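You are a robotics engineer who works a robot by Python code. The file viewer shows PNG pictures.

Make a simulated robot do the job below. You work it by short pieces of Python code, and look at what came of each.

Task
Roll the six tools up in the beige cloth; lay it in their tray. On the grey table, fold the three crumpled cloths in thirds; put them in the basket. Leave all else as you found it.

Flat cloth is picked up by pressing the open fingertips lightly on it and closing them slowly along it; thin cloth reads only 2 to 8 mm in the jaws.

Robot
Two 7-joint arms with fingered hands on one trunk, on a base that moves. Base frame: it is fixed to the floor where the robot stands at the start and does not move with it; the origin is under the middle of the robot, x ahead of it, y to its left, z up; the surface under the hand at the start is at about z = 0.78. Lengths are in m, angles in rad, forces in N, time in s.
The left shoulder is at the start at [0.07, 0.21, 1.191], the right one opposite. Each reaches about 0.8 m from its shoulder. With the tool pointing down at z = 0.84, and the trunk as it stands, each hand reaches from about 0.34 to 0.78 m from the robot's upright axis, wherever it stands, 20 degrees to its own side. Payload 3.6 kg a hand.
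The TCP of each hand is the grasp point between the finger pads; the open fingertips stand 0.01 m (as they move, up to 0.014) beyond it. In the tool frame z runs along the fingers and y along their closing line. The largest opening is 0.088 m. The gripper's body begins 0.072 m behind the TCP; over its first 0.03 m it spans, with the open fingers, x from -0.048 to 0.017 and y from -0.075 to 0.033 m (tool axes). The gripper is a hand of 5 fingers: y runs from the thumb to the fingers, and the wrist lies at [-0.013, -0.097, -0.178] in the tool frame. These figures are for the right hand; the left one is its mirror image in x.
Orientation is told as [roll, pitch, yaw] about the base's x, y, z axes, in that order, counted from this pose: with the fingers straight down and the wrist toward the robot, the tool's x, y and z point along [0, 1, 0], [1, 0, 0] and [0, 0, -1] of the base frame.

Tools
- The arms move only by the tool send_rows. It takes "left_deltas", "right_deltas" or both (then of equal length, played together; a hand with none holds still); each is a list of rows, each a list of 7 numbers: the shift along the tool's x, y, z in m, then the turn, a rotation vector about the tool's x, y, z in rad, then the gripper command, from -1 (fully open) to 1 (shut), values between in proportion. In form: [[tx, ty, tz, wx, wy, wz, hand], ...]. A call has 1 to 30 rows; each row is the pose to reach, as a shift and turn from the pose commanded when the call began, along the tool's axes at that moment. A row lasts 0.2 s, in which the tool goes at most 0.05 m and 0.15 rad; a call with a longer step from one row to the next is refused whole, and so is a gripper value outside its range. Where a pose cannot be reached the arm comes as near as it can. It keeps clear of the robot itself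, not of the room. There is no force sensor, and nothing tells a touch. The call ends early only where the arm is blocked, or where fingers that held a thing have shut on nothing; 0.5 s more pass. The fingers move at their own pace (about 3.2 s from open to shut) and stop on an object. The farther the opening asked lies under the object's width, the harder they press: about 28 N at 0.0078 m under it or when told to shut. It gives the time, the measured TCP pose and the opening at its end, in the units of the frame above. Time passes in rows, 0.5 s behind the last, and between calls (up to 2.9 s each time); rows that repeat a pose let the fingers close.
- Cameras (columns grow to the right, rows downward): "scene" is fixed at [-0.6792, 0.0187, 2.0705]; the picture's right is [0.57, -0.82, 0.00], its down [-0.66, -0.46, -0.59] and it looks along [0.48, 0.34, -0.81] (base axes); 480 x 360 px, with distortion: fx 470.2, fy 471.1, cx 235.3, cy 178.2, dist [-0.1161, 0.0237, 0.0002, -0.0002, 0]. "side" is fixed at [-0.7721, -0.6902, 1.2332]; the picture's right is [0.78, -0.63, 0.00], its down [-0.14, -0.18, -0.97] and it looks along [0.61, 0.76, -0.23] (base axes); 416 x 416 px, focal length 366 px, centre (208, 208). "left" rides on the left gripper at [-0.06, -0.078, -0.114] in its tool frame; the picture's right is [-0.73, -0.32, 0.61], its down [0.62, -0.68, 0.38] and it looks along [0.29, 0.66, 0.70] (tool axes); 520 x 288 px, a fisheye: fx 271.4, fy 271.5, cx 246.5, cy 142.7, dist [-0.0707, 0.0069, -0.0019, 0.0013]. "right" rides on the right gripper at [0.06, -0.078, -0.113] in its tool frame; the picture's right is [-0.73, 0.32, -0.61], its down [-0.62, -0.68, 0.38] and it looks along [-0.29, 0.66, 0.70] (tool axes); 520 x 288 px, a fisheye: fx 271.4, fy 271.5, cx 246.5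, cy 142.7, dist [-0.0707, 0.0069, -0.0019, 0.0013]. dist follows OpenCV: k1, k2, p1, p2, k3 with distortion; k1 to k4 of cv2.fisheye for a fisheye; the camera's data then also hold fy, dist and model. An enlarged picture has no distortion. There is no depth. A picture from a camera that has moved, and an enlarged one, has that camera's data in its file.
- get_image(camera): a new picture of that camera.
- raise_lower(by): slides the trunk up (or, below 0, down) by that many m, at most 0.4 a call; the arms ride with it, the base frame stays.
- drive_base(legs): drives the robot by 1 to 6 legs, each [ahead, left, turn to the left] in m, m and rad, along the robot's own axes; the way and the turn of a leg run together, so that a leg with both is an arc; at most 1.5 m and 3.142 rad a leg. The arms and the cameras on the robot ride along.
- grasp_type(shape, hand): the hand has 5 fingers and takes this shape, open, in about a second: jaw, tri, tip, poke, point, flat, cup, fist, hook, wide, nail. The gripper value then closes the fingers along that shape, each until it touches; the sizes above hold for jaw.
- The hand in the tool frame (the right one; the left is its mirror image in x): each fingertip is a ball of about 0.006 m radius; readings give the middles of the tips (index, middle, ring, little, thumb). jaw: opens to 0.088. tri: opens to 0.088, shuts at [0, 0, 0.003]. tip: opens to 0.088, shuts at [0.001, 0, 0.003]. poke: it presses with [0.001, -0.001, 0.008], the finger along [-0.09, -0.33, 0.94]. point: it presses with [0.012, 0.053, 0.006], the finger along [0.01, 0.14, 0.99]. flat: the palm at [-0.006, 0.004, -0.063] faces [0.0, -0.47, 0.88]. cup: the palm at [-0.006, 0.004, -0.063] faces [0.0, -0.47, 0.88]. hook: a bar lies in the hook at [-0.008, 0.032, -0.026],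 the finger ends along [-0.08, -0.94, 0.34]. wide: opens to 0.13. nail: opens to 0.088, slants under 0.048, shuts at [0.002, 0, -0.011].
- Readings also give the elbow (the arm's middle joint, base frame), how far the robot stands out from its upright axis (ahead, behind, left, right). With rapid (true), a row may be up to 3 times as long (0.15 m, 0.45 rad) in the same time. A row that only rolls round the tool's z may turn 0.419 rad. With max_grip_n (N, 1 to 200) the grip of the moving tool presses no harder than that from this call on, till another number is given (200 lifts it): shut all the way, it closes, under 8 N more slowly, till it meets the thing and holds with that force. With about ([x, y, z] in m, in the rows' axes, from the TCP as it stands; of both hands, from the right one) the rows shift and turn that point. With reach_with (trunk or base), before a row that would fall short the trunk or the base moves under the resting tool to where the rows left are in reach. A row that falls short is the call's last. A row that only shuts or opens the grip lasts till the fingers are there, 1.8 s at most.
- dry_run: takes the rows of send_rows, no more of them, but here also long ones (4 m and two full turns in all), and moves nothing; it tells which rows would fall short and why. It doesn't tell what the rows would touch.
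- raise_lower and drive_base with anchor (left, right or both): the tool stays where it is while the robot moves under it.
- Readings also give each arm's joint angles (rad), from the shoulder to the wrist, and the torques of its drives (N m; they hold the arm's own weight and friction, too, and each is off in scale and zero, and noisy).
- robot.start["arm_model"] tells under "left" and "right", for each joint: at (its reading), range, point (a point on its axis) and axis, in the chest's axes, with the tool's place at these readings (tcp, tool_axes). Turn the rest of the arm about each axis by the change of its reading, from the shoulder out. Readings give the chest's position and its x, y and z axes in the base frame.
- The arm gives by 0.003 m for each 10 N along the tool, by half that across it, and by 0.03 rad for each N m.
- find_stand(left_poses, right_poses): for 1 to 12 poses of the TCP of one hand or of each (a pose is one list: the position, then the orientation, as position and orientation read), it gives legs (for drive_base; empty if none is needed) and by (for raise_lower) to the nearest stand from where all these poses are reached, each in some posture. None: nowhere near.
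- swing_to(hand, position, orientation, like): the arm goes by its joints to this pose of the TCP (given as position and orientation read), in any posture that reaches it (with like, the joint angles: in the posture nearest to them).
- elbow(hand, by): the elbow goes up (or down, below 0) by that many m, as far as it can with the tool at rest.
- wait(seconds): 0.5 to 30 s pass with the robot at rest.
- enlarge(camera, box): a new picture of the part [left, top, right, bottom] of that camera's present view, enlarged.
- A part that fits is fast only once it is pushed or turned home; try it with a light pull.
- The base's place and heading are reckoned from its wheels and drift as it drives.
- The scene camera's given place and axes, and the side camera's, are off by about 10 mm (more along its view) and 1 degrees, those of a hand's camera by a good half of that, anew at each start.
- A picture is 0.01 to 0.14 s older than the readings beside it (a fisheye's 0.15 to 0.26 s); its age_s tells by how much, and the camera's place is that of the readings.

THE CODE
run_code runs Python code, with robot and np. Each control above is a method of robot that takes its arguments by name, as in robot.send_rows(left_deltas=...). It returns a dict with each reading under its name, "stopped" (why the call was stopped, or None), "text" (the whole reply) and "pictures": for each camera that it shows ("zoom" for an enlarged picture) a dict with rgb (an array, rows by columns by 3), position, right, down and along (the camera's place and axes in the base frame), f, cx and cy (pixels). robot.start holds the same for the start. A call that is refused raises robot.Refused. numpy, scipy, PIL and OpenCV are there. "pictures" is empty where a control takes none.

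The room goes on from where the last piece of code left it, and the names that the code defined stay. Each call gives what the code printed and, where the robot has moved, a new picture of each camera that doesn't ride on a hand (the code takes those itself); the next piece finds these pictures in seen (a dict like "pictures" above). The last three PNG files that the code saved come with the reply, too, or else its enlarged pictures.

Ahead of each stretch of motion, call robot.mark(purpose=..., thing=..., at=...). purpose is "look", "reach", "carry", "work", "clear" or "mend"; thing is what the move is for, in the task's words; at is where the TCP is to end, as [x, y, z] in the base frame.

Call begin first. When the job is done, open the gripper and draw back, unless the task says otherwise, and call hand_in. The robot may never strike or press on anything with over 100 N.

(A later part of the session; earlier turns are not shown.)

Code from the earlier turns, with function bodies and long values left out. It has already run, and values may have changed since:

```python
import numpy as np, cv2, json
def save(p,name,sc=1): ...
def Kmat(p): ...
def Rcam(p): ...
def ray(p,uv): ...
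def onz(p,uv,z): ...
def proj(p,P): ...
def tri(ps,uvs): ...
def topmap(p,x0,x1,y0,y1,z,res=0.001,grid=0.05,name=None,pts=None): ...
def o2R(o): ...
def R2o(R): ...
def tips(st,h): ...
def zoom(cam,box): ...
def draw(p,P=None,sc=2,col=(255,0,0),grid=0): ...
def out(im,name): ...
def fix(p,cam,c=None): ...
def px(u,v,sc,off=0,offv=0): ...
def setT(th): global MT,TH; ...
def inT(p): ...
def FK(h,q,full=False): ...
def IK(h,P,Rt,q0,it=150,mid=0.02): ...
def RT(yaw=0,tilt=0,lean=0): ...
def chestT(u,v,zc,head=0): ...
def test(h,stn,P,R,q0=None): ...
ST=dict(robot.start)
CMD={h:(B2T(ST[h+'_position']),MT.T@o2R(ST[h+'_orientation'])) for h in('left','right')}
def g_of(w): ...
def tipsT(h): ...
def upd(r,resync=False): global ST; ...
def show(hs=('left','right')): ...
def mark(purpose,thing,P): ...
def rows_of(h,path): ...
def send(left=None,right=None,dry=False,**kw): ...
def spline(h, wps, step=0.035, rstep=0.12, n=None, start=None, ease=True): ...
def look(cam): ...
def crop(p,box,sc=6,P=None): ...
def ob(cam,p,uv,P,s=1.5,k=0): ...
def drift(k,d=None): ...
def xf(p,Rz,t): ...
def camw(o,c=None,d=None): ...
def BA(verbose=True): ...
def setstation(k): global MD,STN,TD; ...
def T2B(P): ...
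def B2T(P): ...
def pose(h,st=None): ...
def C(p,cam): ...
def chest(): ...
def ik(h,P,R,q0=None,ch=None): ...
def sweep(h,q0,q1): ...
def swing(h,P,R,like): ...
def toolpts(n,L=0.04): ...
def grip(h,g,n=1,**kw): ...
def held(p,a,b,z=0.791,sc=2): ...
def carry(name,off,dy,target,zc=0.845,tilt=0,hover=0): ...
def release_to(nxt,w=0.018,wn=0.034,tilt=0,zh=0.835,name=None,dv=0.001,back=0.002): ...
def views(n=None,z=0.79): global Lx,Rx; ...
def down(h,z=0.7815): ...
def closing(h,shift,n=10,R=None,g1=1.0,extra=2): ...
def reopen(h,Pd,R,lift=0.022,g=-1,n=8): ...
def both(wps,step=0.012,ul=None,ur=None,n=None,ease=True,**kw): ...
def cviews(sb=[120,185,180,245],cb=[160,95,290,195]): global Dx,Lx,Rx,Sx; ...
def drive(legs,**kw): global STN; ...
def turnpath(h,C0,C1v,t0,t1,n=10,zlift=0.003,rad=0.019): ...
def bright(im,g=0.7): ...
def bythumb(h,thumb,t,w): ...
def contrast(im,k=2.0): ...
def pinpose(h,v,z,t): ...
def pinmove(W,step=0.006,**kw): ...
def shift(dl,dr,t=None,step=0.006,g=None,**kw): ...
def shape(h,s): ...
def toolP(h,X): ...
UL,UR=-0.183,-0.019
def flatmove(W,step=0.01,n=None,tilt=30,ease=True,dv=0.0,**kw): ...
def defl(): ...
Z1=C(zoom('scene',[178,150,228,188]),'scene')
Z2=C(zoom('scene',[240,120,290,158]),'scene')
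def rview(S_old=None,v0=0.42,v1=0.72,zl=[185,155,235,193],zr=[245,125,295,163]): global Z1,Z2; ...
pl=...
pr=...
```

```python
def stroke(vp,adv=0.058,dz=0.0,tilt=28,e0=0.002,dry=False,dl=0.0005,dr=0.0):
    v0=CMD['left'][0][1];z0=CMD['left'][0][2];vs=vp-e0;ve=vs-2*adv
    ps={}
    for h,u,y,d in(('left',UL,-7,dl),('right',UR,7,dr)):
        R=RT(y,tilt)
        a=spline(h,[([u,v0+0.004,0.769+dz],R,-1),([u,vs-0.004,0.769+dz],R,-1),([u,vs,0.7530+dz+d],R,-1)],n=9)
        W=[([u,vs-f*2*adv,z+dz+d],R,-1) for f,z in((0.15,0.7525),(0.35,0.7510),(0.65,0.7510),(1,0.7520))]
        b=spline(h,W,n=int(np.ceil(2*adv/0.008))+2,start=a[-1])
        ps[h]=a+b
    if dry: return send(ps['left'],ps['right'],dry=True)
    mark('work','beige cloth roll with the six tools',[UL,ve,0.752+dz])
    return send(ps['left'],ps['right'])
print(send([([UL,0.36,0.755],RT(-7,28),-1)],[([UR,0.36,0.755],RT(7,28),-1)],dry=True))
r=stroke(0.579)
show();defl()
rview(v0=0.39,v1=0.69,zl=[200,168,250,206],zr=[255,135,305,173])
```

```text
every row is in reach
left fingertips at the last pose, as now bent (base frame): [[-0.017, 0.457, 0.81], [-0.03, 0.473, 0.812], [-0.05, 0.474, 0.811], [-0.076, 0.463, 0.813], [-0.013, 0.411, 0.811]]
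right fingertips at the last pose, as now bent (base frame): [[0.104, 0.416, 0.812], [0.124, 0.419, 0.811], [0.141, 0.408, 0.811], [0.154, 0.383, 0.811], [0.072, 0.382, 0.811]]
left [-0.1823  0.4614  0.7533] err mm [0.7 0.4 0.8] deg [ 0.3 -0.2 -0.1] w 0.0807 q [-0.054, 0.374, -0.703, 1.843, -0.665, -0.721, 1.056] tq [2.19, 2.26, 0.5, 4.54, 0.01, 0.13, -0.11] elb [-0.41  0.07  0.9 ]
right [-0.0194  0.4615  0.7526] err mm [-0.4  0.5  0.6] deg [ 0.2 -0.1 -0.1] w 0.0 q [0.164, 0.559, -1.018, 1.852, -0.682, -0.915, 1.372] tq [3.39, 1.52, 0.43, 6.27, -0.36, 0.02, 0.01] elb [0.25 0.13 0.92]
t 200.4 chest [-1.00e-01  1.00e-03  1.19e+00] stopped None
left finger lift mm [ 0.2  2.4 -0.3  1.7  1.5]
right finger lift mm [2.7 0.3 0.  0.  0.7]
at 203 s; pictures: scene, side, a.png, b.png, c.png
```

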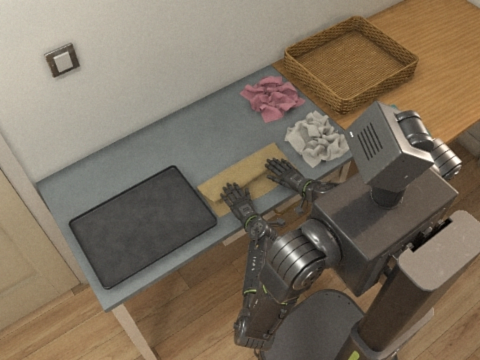

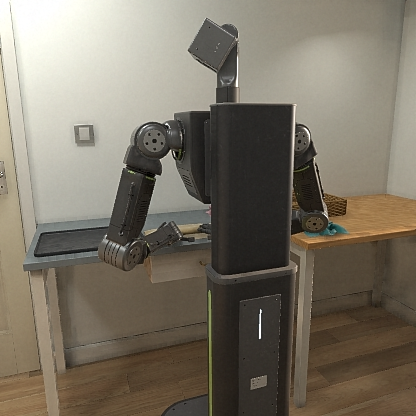

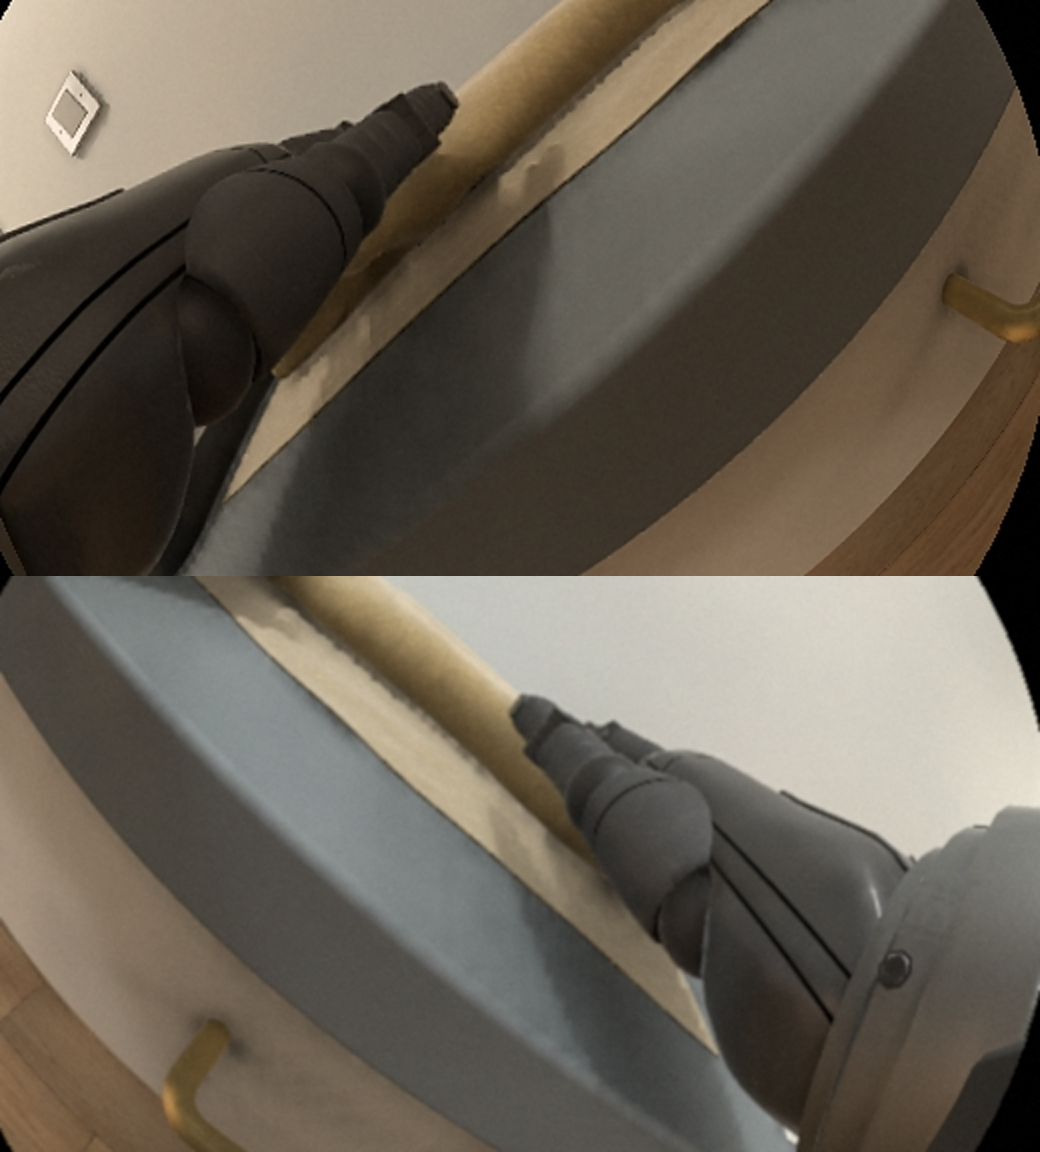

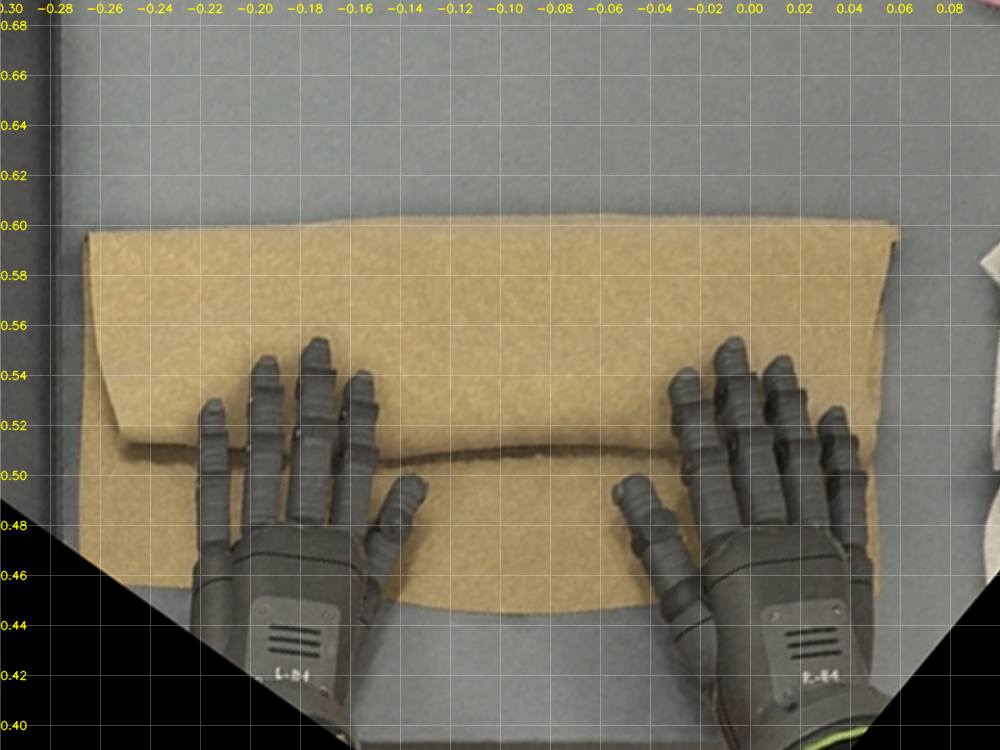

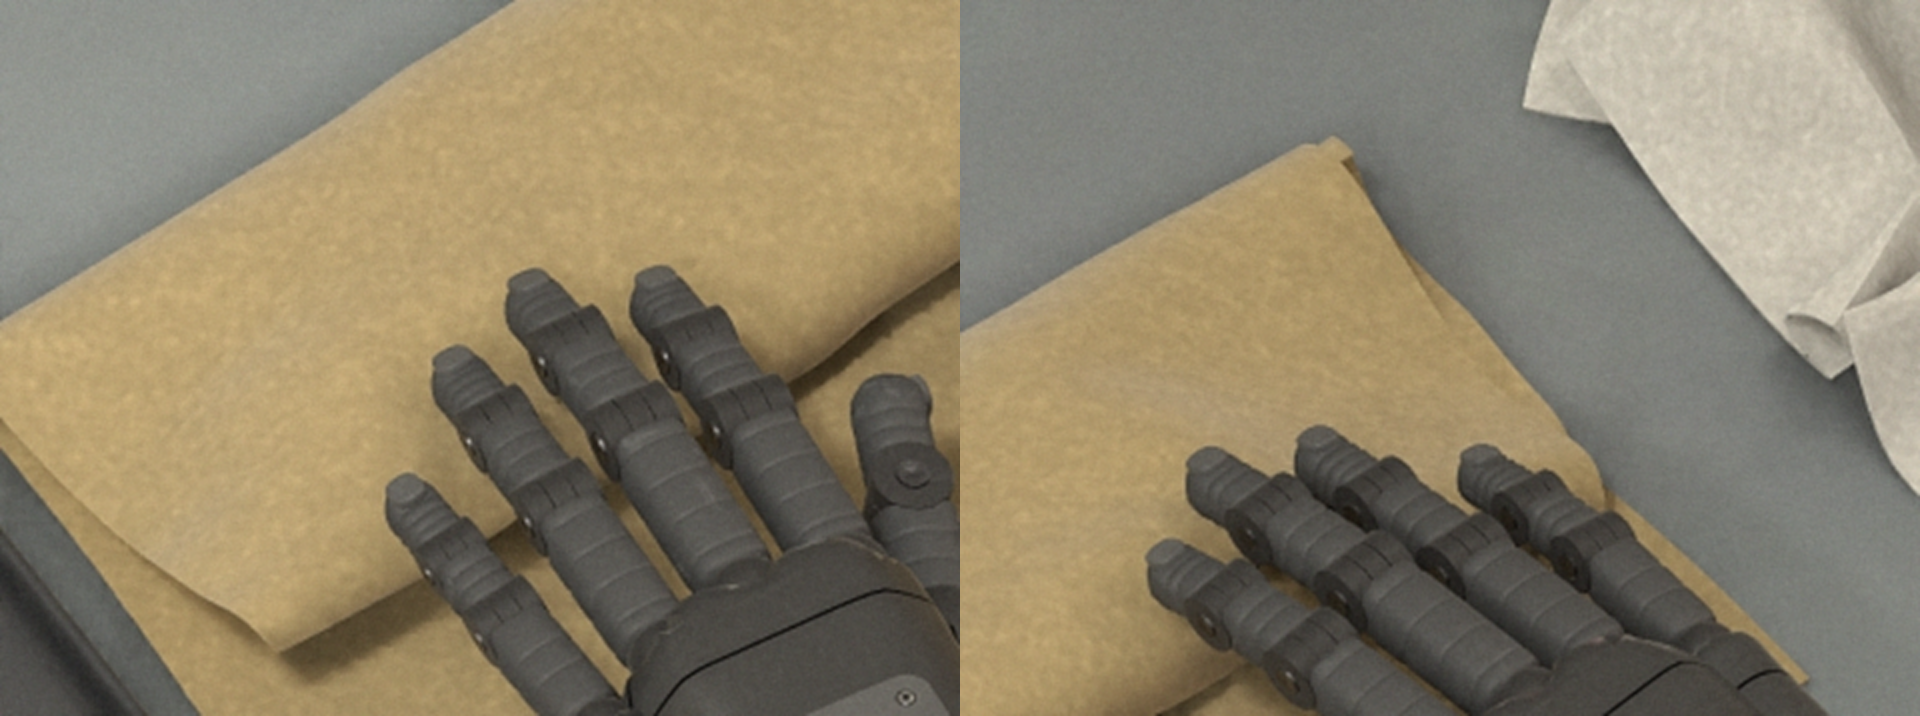

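```python
r=stroke(0.526,adv=0.056,dz=0.0003)
show();defl()
rview(v0=0.36,v1=0.66,zl=[205,172,255,210],zr=[258,140,308,178])
```

```text
left [-0.1825  0.4118  0.7522] err mm [ 0.5 -0.2 -0.6] deg [ 0.2 -0.2 -0.1] w 0.0 q [-0.201, 0.398, -0.698, 1.955, -0.773, -0.731, 1.091] tq [1.57, 2.63, 0.45, 4.93, -0.14, 0.21, -0.08] elb [-0.41  0.03  0.9 ]
right [-0.0196  0.4118  0.7533] err mm [-0.6 -0.2  1. ] deg [ 0.3 -0.1 -0.1] w 0.0 q [0.058, 0.604, -1.049, 1.965, -0.784, -0.981, 1.408] tq [2.24, 1.89, 0.5, 6.55, -0.27, -0.02, -0.05] elb [0.26 0.1  0.92]
t 208.4 chest [-1.00e-01  1.00e-03  1.19e+00] stopped None
left finger lift mm [ 2.8  0.4  0.5 -0.4  0.1]
right finger lift mm [ 2.3 -0.4  0.   0.  -0.3]
at 209 s; pictures: scene, side, a.png, b.png, c.png
```

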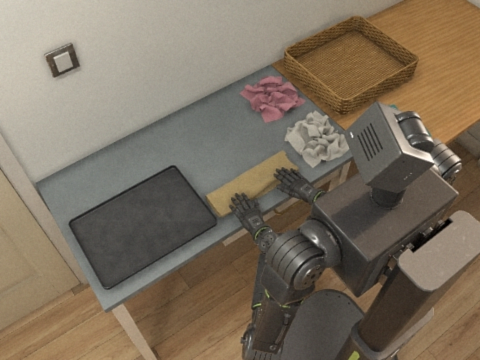

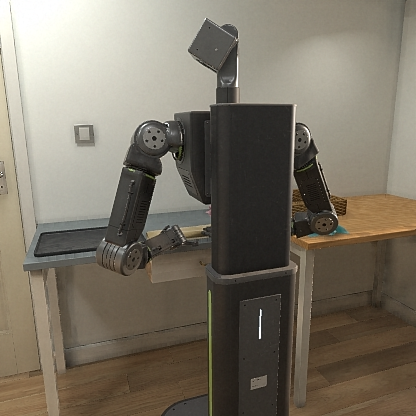

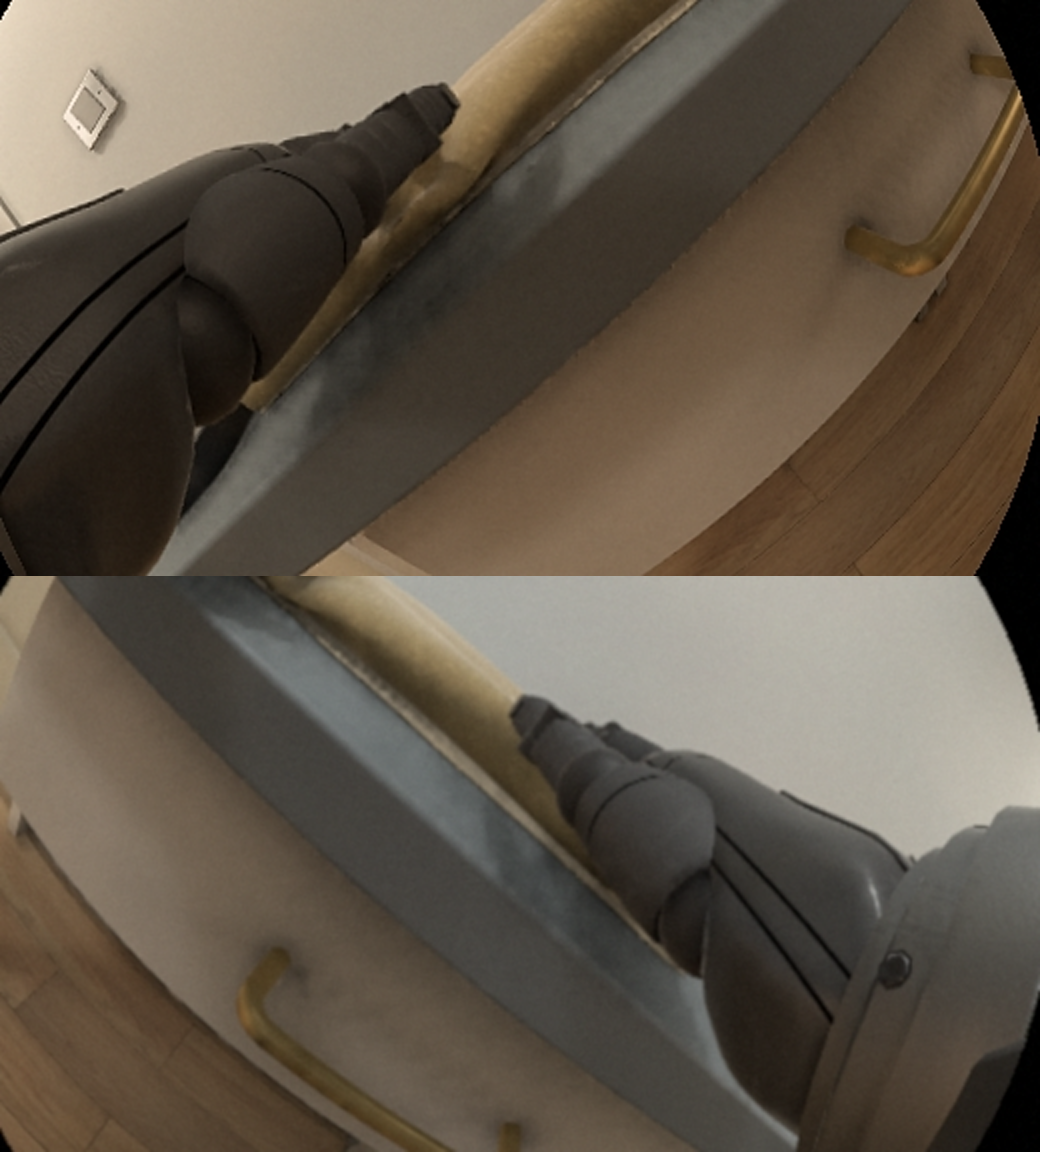

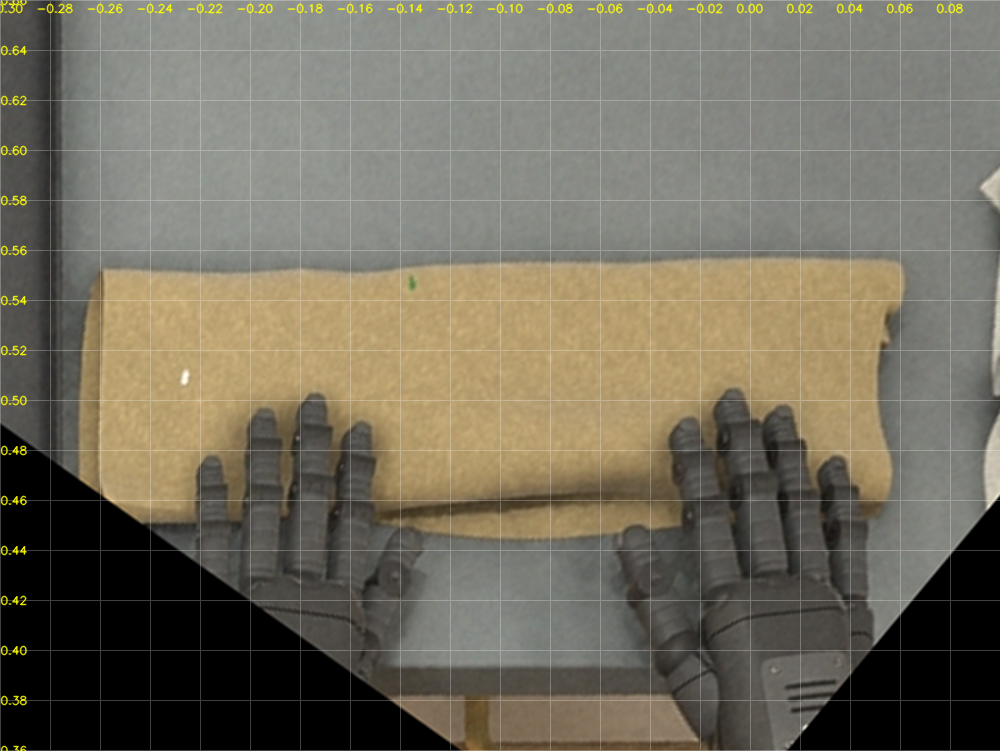

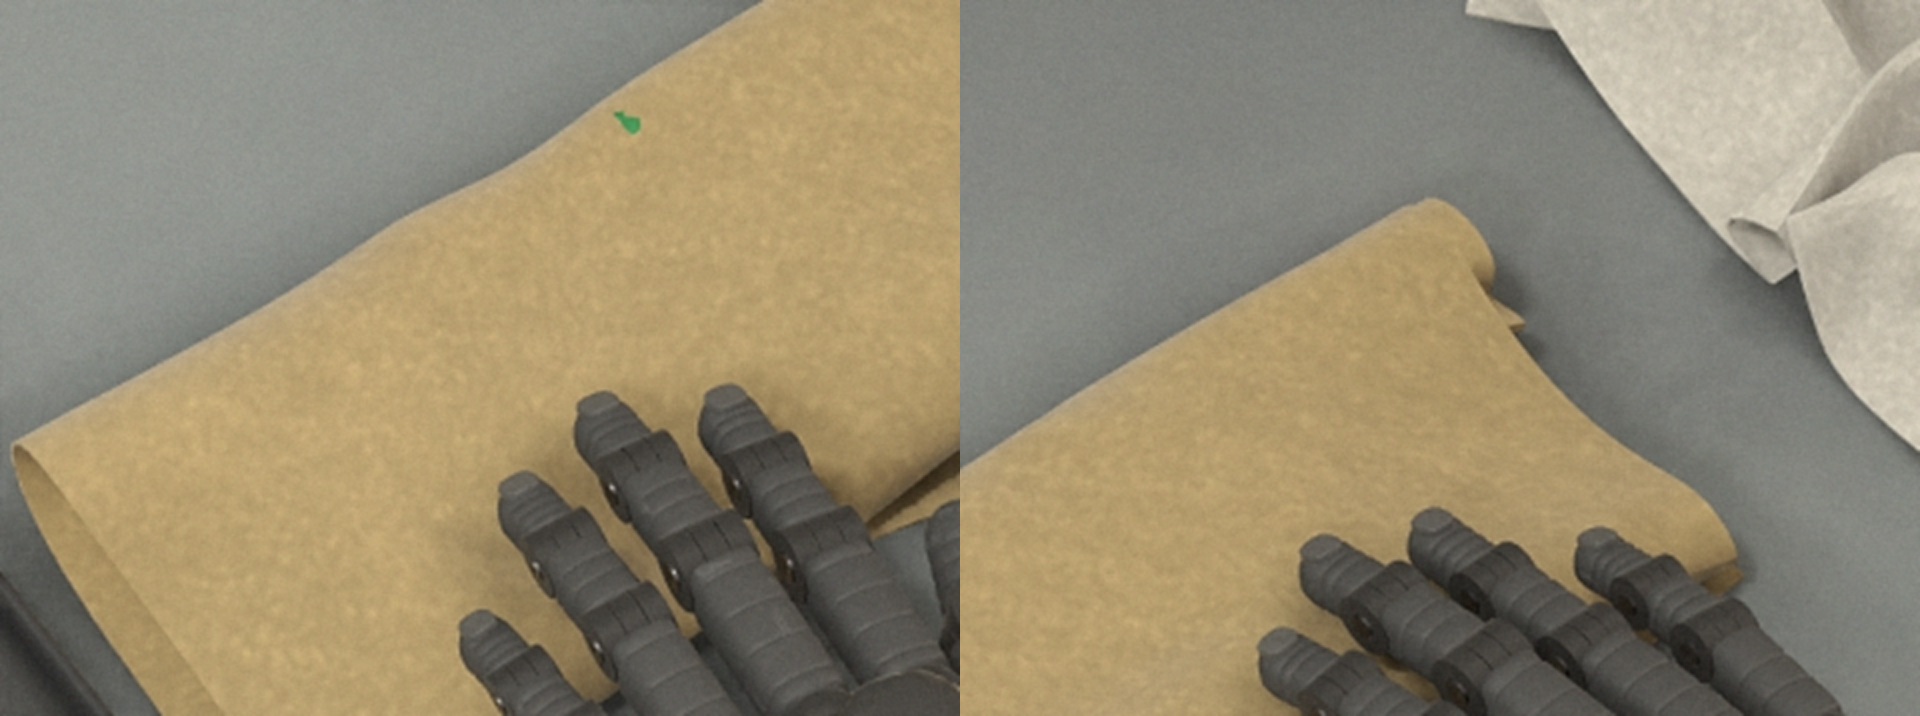

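```python
Za=C(zoom('scene',[200,140,310,222]),'scene')
Zs=C(zoom('side',[160,205,220,265]),'side')
t=topmap(Za,-0.30,0.10,0.40,0.60,0.80,res=0.0003,grid=0)
g=cv2.GaussianBlur(t.astype(np.float32).mean(2),(0,0),3)
g2=np.clip((g-130)*5,0,255).astype(np.uint8)
out(np.vstack([topmap(Za,-0.30,0.10,0.40,0.60,0.80,res=0.0003,grid=0.02),np.dstack([g2]*3)]),'a.png')
out(draw(Zs,None,2.2),'b.png')
out(draw(Za,None,3),'c.png')
```

```text
at 209 s; pictures: a.png, b.png, c.png
```

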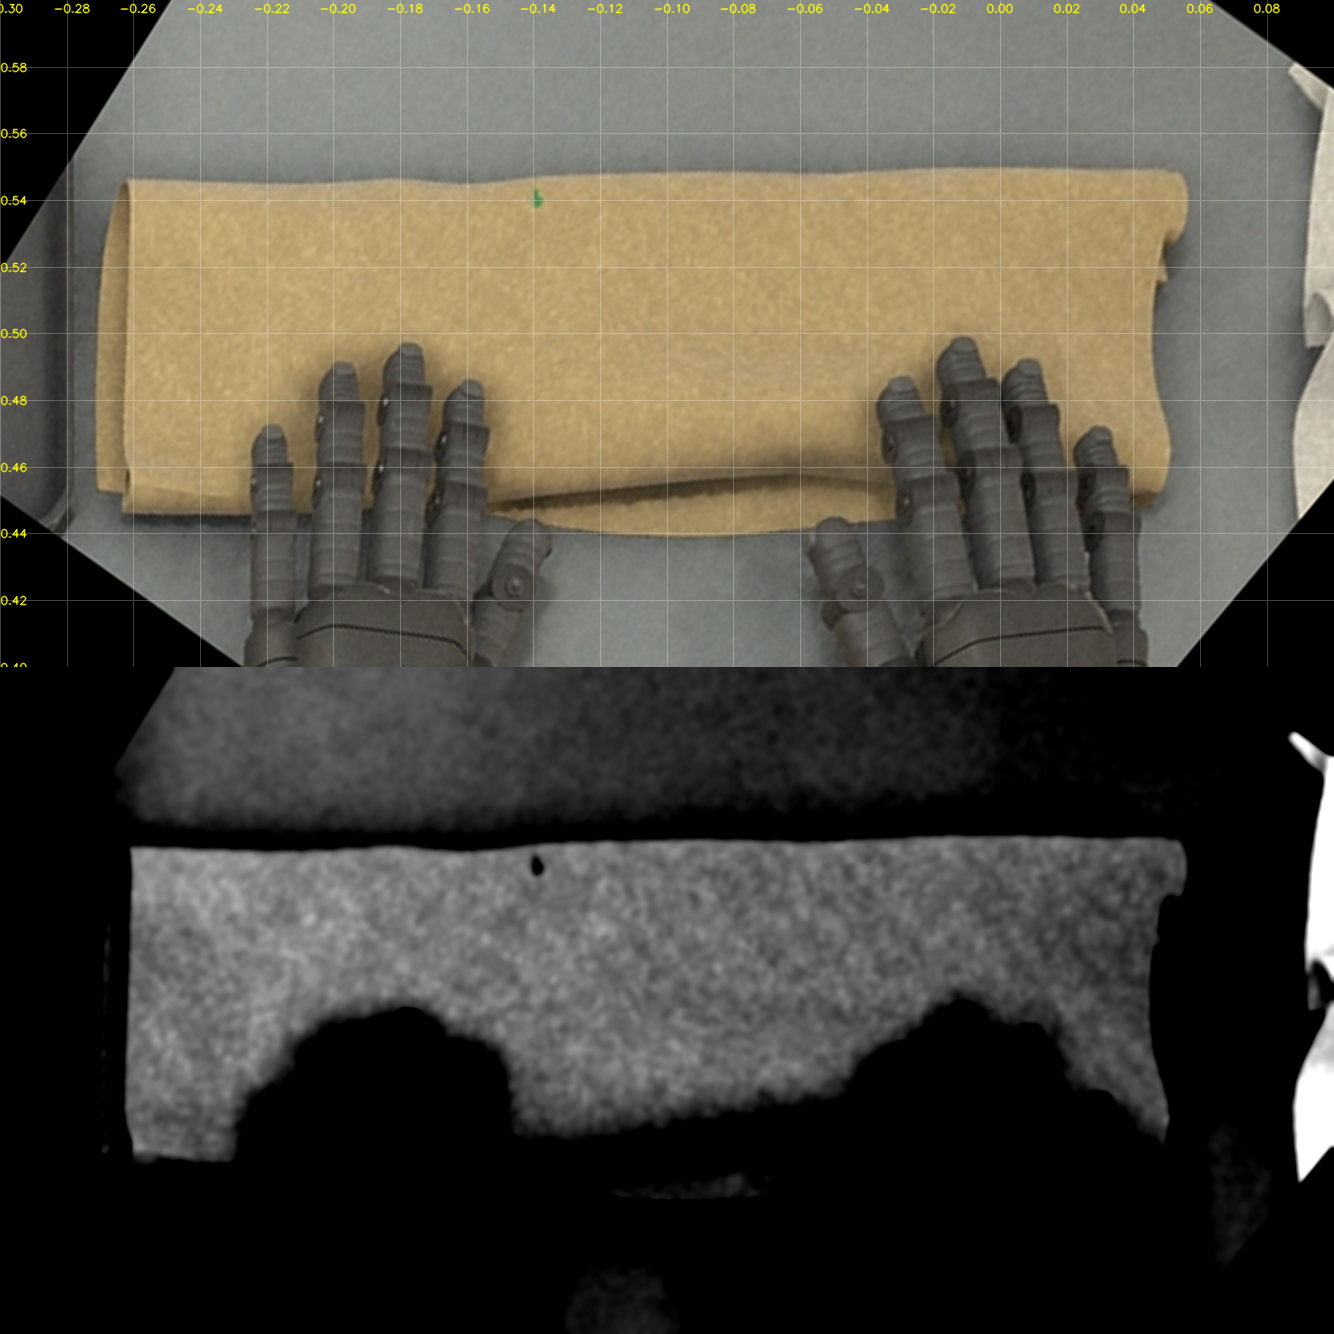

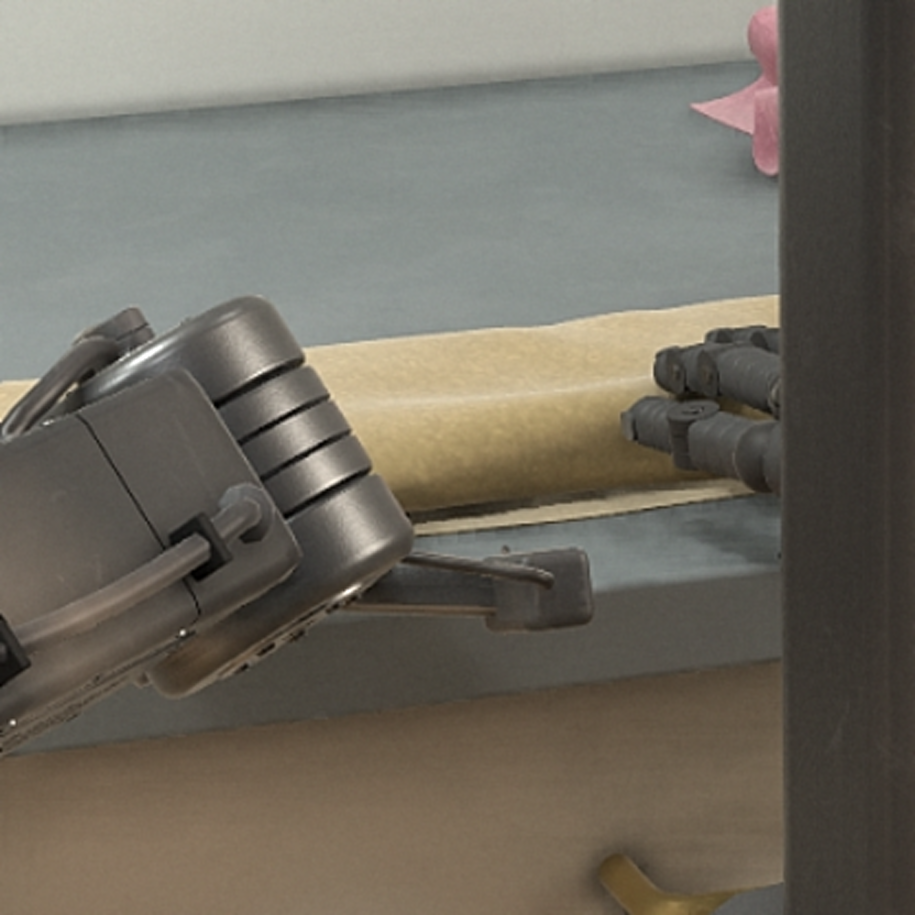

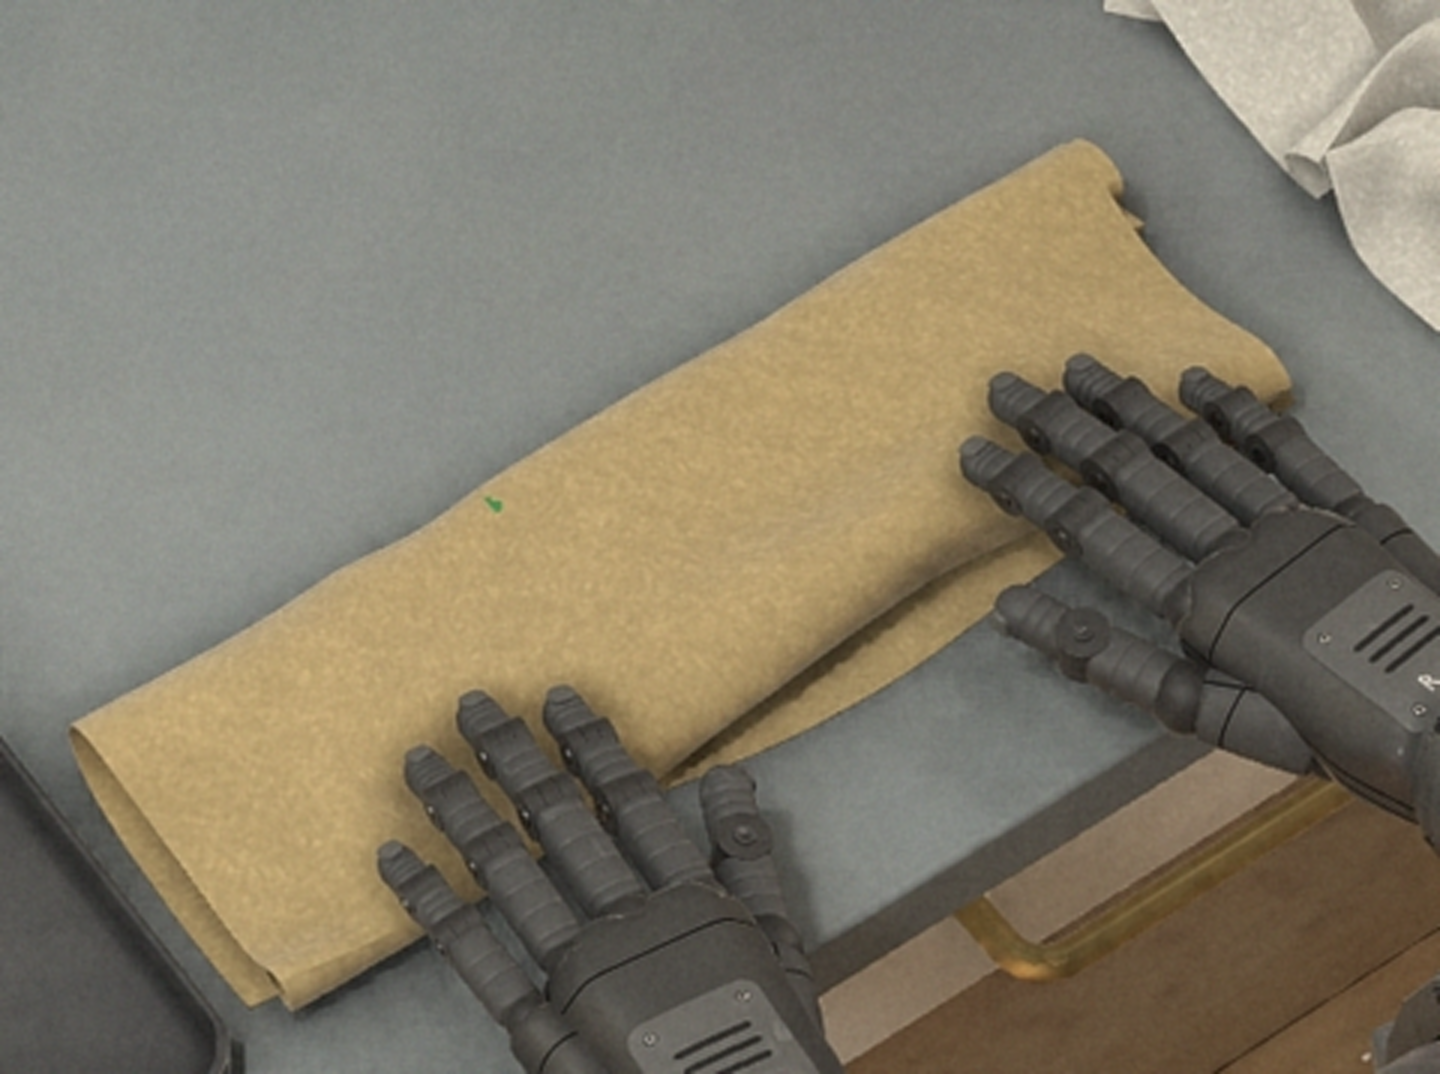

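```python
ps={}
for h,u,y,vs,ve,d in(('left',UL,-7,0.474,0.402,0.0003),('right',UR,7,0.460,0.396,0.0003)):
    R=RT(y,28);v0=CMD[h][0][1]
    a=spline(h,[([u,v0+0.004,0.768],R,-1),([u,vs-0.004,0.768],R,-1),([u,vs,0.7520+d],R,-1)],n=8)
    b=spline(h,[([u,vs-0.015,0.7510+d],R,-1),([u,ve+0.02,0.7510+d],R,-1),([u,ve,0.7515+d],R,-1)],n=12,start=a[-1])
    ps[h]=a+b
mark('work','beige cloth roll with the six tools',[UL,0.402,0.752])
r=send(ps['left'],ps['right'])
show();defl()
cviews(cb=[200,140,310,222])
out(topmap(Sx,-0.30,0.10,0.36,0.58,0.80,res=0.0003,grid=0.02),'c.png')
```

```text
left [-0.1828  0.4026  0.7545] err mm [0.2 0.6 2.7] deg [ 0.9 -0.3  0.1] w 0.0807 q [-0.237, 0.398, -0.693, 1.97, -0.817, -0.721, 1.114] tq [-0.12, 2.07, -0.13, 2.42, 0.4, -0.1, -0.16] elb [-0.41  0.02  0.9 ]
right [-0.019   0.3966  0.7517] err mm [-0.   0.6 -0.1] deg [ 0.1 -0.1 -0.1] w 0.0807 q [0.009, 0.607, -1.04, 1.984, -0.822, -0.983, 1.414] tq [2.62, 1.66, -0.08, 7.27, -0.54, -0.03, 0.0] elb [0.26 0.09 0.93]
t 214.8 chest [-0.1    0.     1.191] stopped None
left finger lift mm [ 2.8  1.9  0.5 -0.9  0.1]
right finger lift mm [ 1.  -0.4  0.   0.  -0.3]
at 215 s; pictures: scene, side, a.png, b.png, c.png
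```

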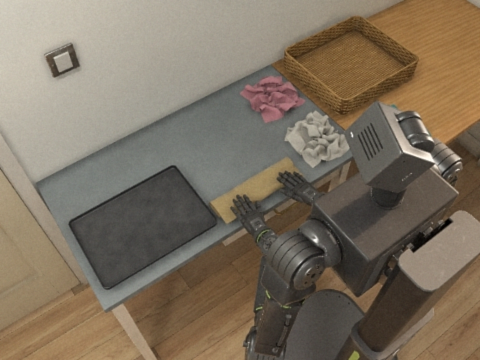

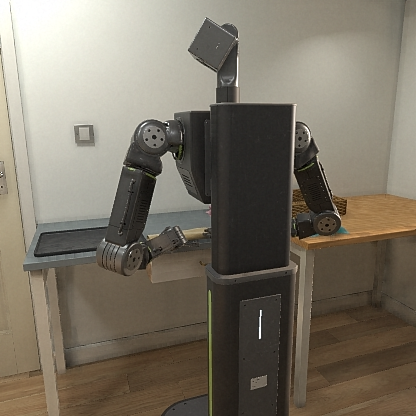

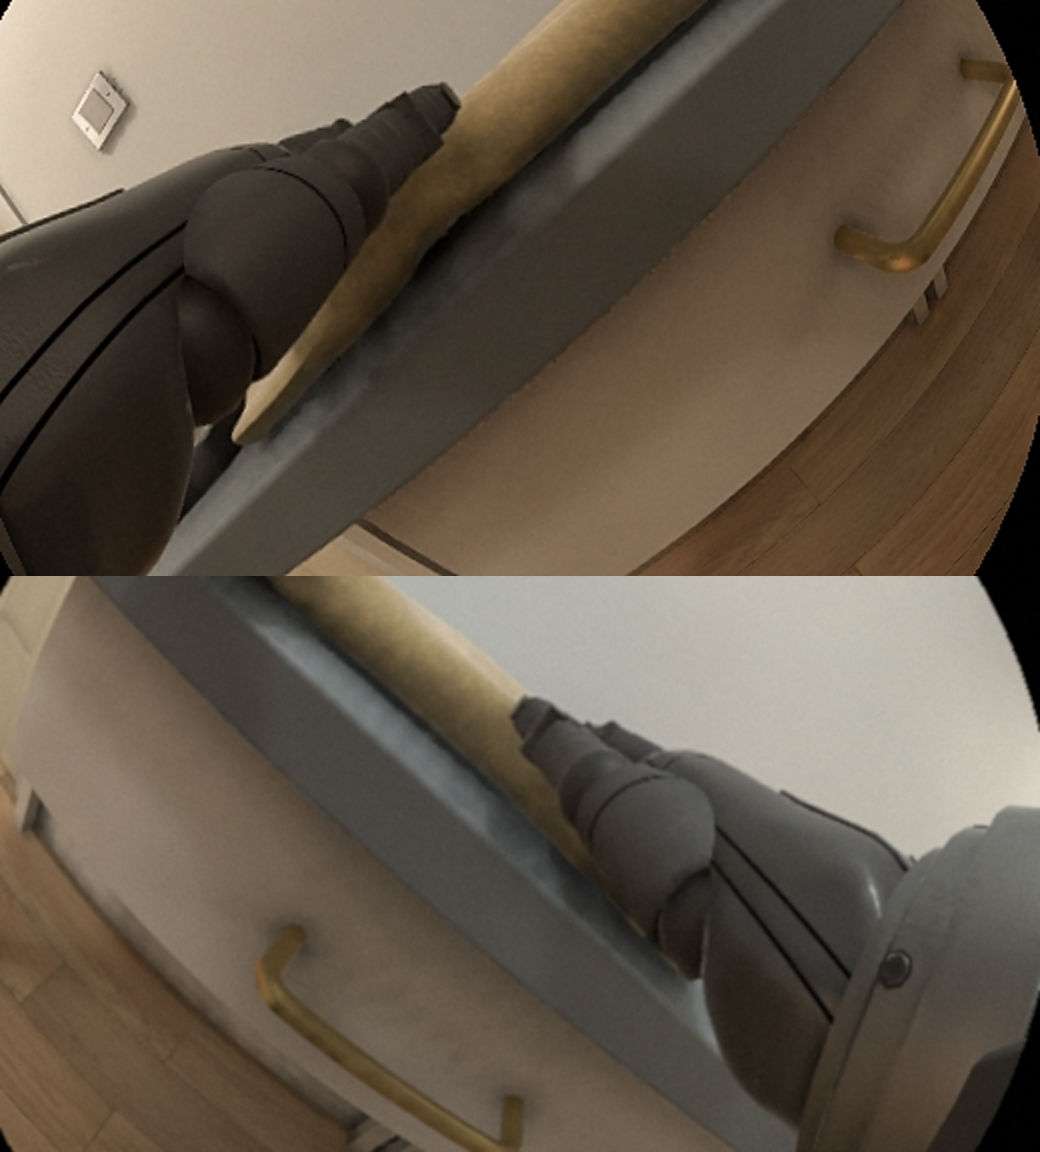

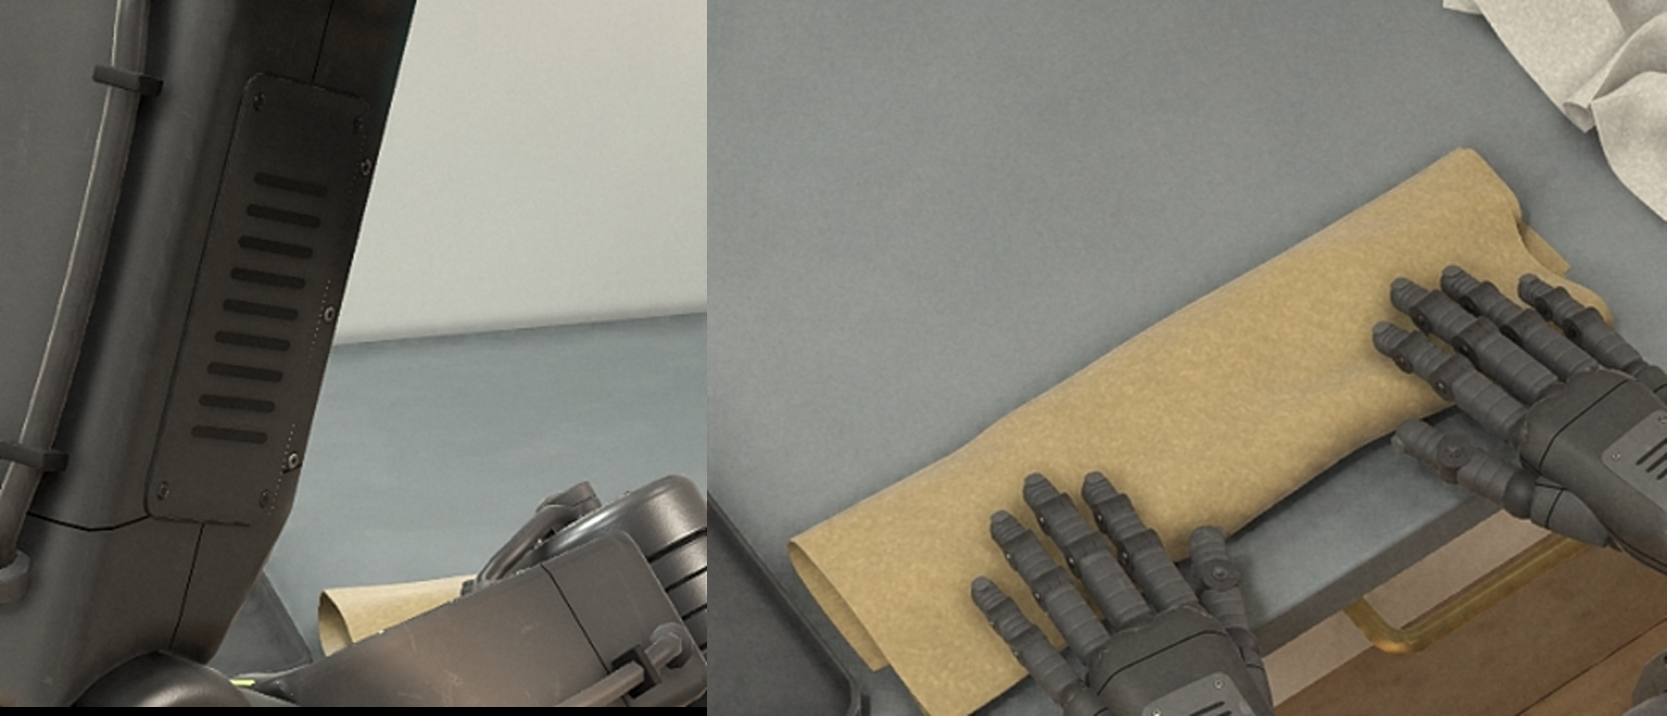

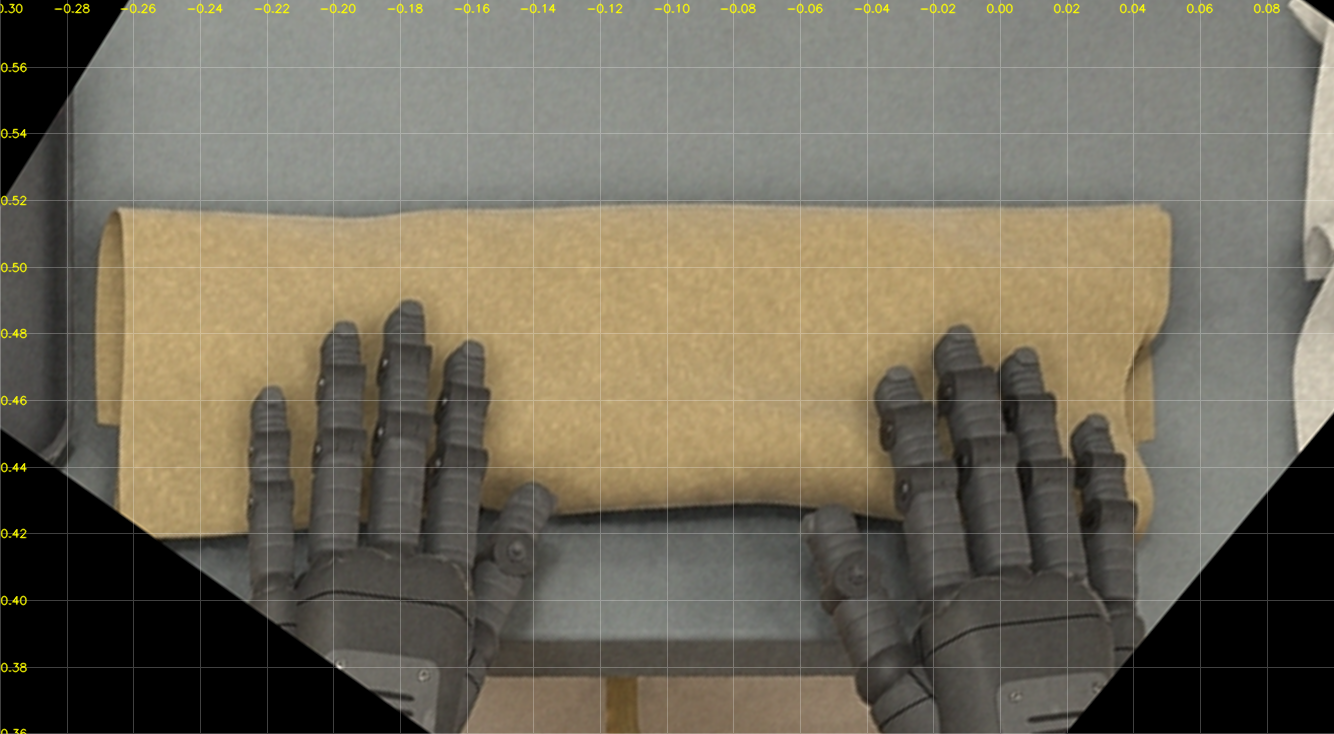

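```python
GL,GRr=-0.176,-0.027
for h,u,y in(('left',GL,-7),('right',GRr,7)):
    for t in (0,8):
        print(h,t,ik(h,[u,0.472,0.84],RT(y,t)),ik(h,[u,0.472,0.89],RT(y,t)))
    for su in (-0.35,-0.42,-0.475):
        print('  tray',su,test(h,(su,0.0,1.19),[u-0.375,0.60,0.80],RT(y,0),ST[h+'_joint angles']))
```

```text
left 0 (array([ 0.84,  0.64, -1.31,  2.  ,  0.37, -1.35,  1.19]), np.float64(0.0), np.float64(0.0), array([-0.47,  0.27,  1.02])) (array([ 1.18,  0.68, -1.56,  2.08,  0.56, -1.35,  1.37]), np.float64(0.0), np.float64(0.0), array([-0.48,  0.3 ,  1.1 ]))
left 8 (array([ 0.26,  0.38, -0.71,  2.05, -0.01, -1.36,  0.7 ]), np.float64(0.0), np.float64(0.0), array([-0.41,  0.16,  0.92])) (array([ 1.09,  0.7 , -1.53,  2.15,  0.34, -1.36,  1.41]), np.float64(0.0), np.float64(0.0), array([-0.49,  0.29,  1.08]))
  tray -0.35 (array([ 0.66,  0.59, -0.81,  1.45,  0.54, -1.01,  0.52]), np.float64(0.0), np.float64(0.0), array([-0.71,  0.25,  0.99]))
  tray -0.42 (array([ 0.66,  0.43, -0.82,  1.43,  0.4 , -1.1 ,  0.6 ]), np.float64(0.0), np.float64(0.0), array([-0.74,  0.26,  0.98]))
  tray -0.475 (array([ 0.67,  0.29, -0.83,  1.38,  0.29, -1.14,  0.64]), np.float64(0.0), np.float64(0.0), array([-0.75,  0.27,  0.97]))
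right 0 (array([ 0.88,  0.65, -1.37,  2.01,  0.38, -1.36,  1.25]), np.float64(0.0), np.float64(0.0), array([0.27, 0.28, 1.03])) (array([ 1.22,  0.68, -1.61,  2.09,  0.57, -1.35,  1.42]), np.float64(0.0), np.float64(0.0), array([0.28, 0.31, 1.1 ]))
right 8 (array([ 0.5 ,  0.57, -1.02,  2.06,  0.08, -1.36,  1.02]), np.float64(0.0), np.float64(0.0), array([0.26, 0.22, 0.96])) (array([ 1.17,  0.71, -1.63,  2.16,  0.36, -1.36,  1.49]), np.float64(0.0), np.float64(0.0), array([0.29, 0.3 , 1.09]))
  tray -0.35 (array([ 0.83, -0.01, -1.03,  1.08,  0.21, -1.14,  0.85]), np.float64(0.0), np.float64(0.0), array([-0.17,  0.3 ,  0.99]))
  tray -0.42 (array([ 0.8 ,  0.2 , -1.03,  1.28,  0.3 , -1.14,  0.82]), np.float64(0.0), np.float64(0.0), array([-0.17,  0.3 ,  0.99]))
  tray -0.475 (array([ 0.79,  0.35, -1.03,  1.37,  0.38, -1.11,  0.79]), np.float64(0.0), np.float64(0.0), array([-0.18,  0.29,  0.99]))
at 215 s; pictures: none, as the robot has not moved
```

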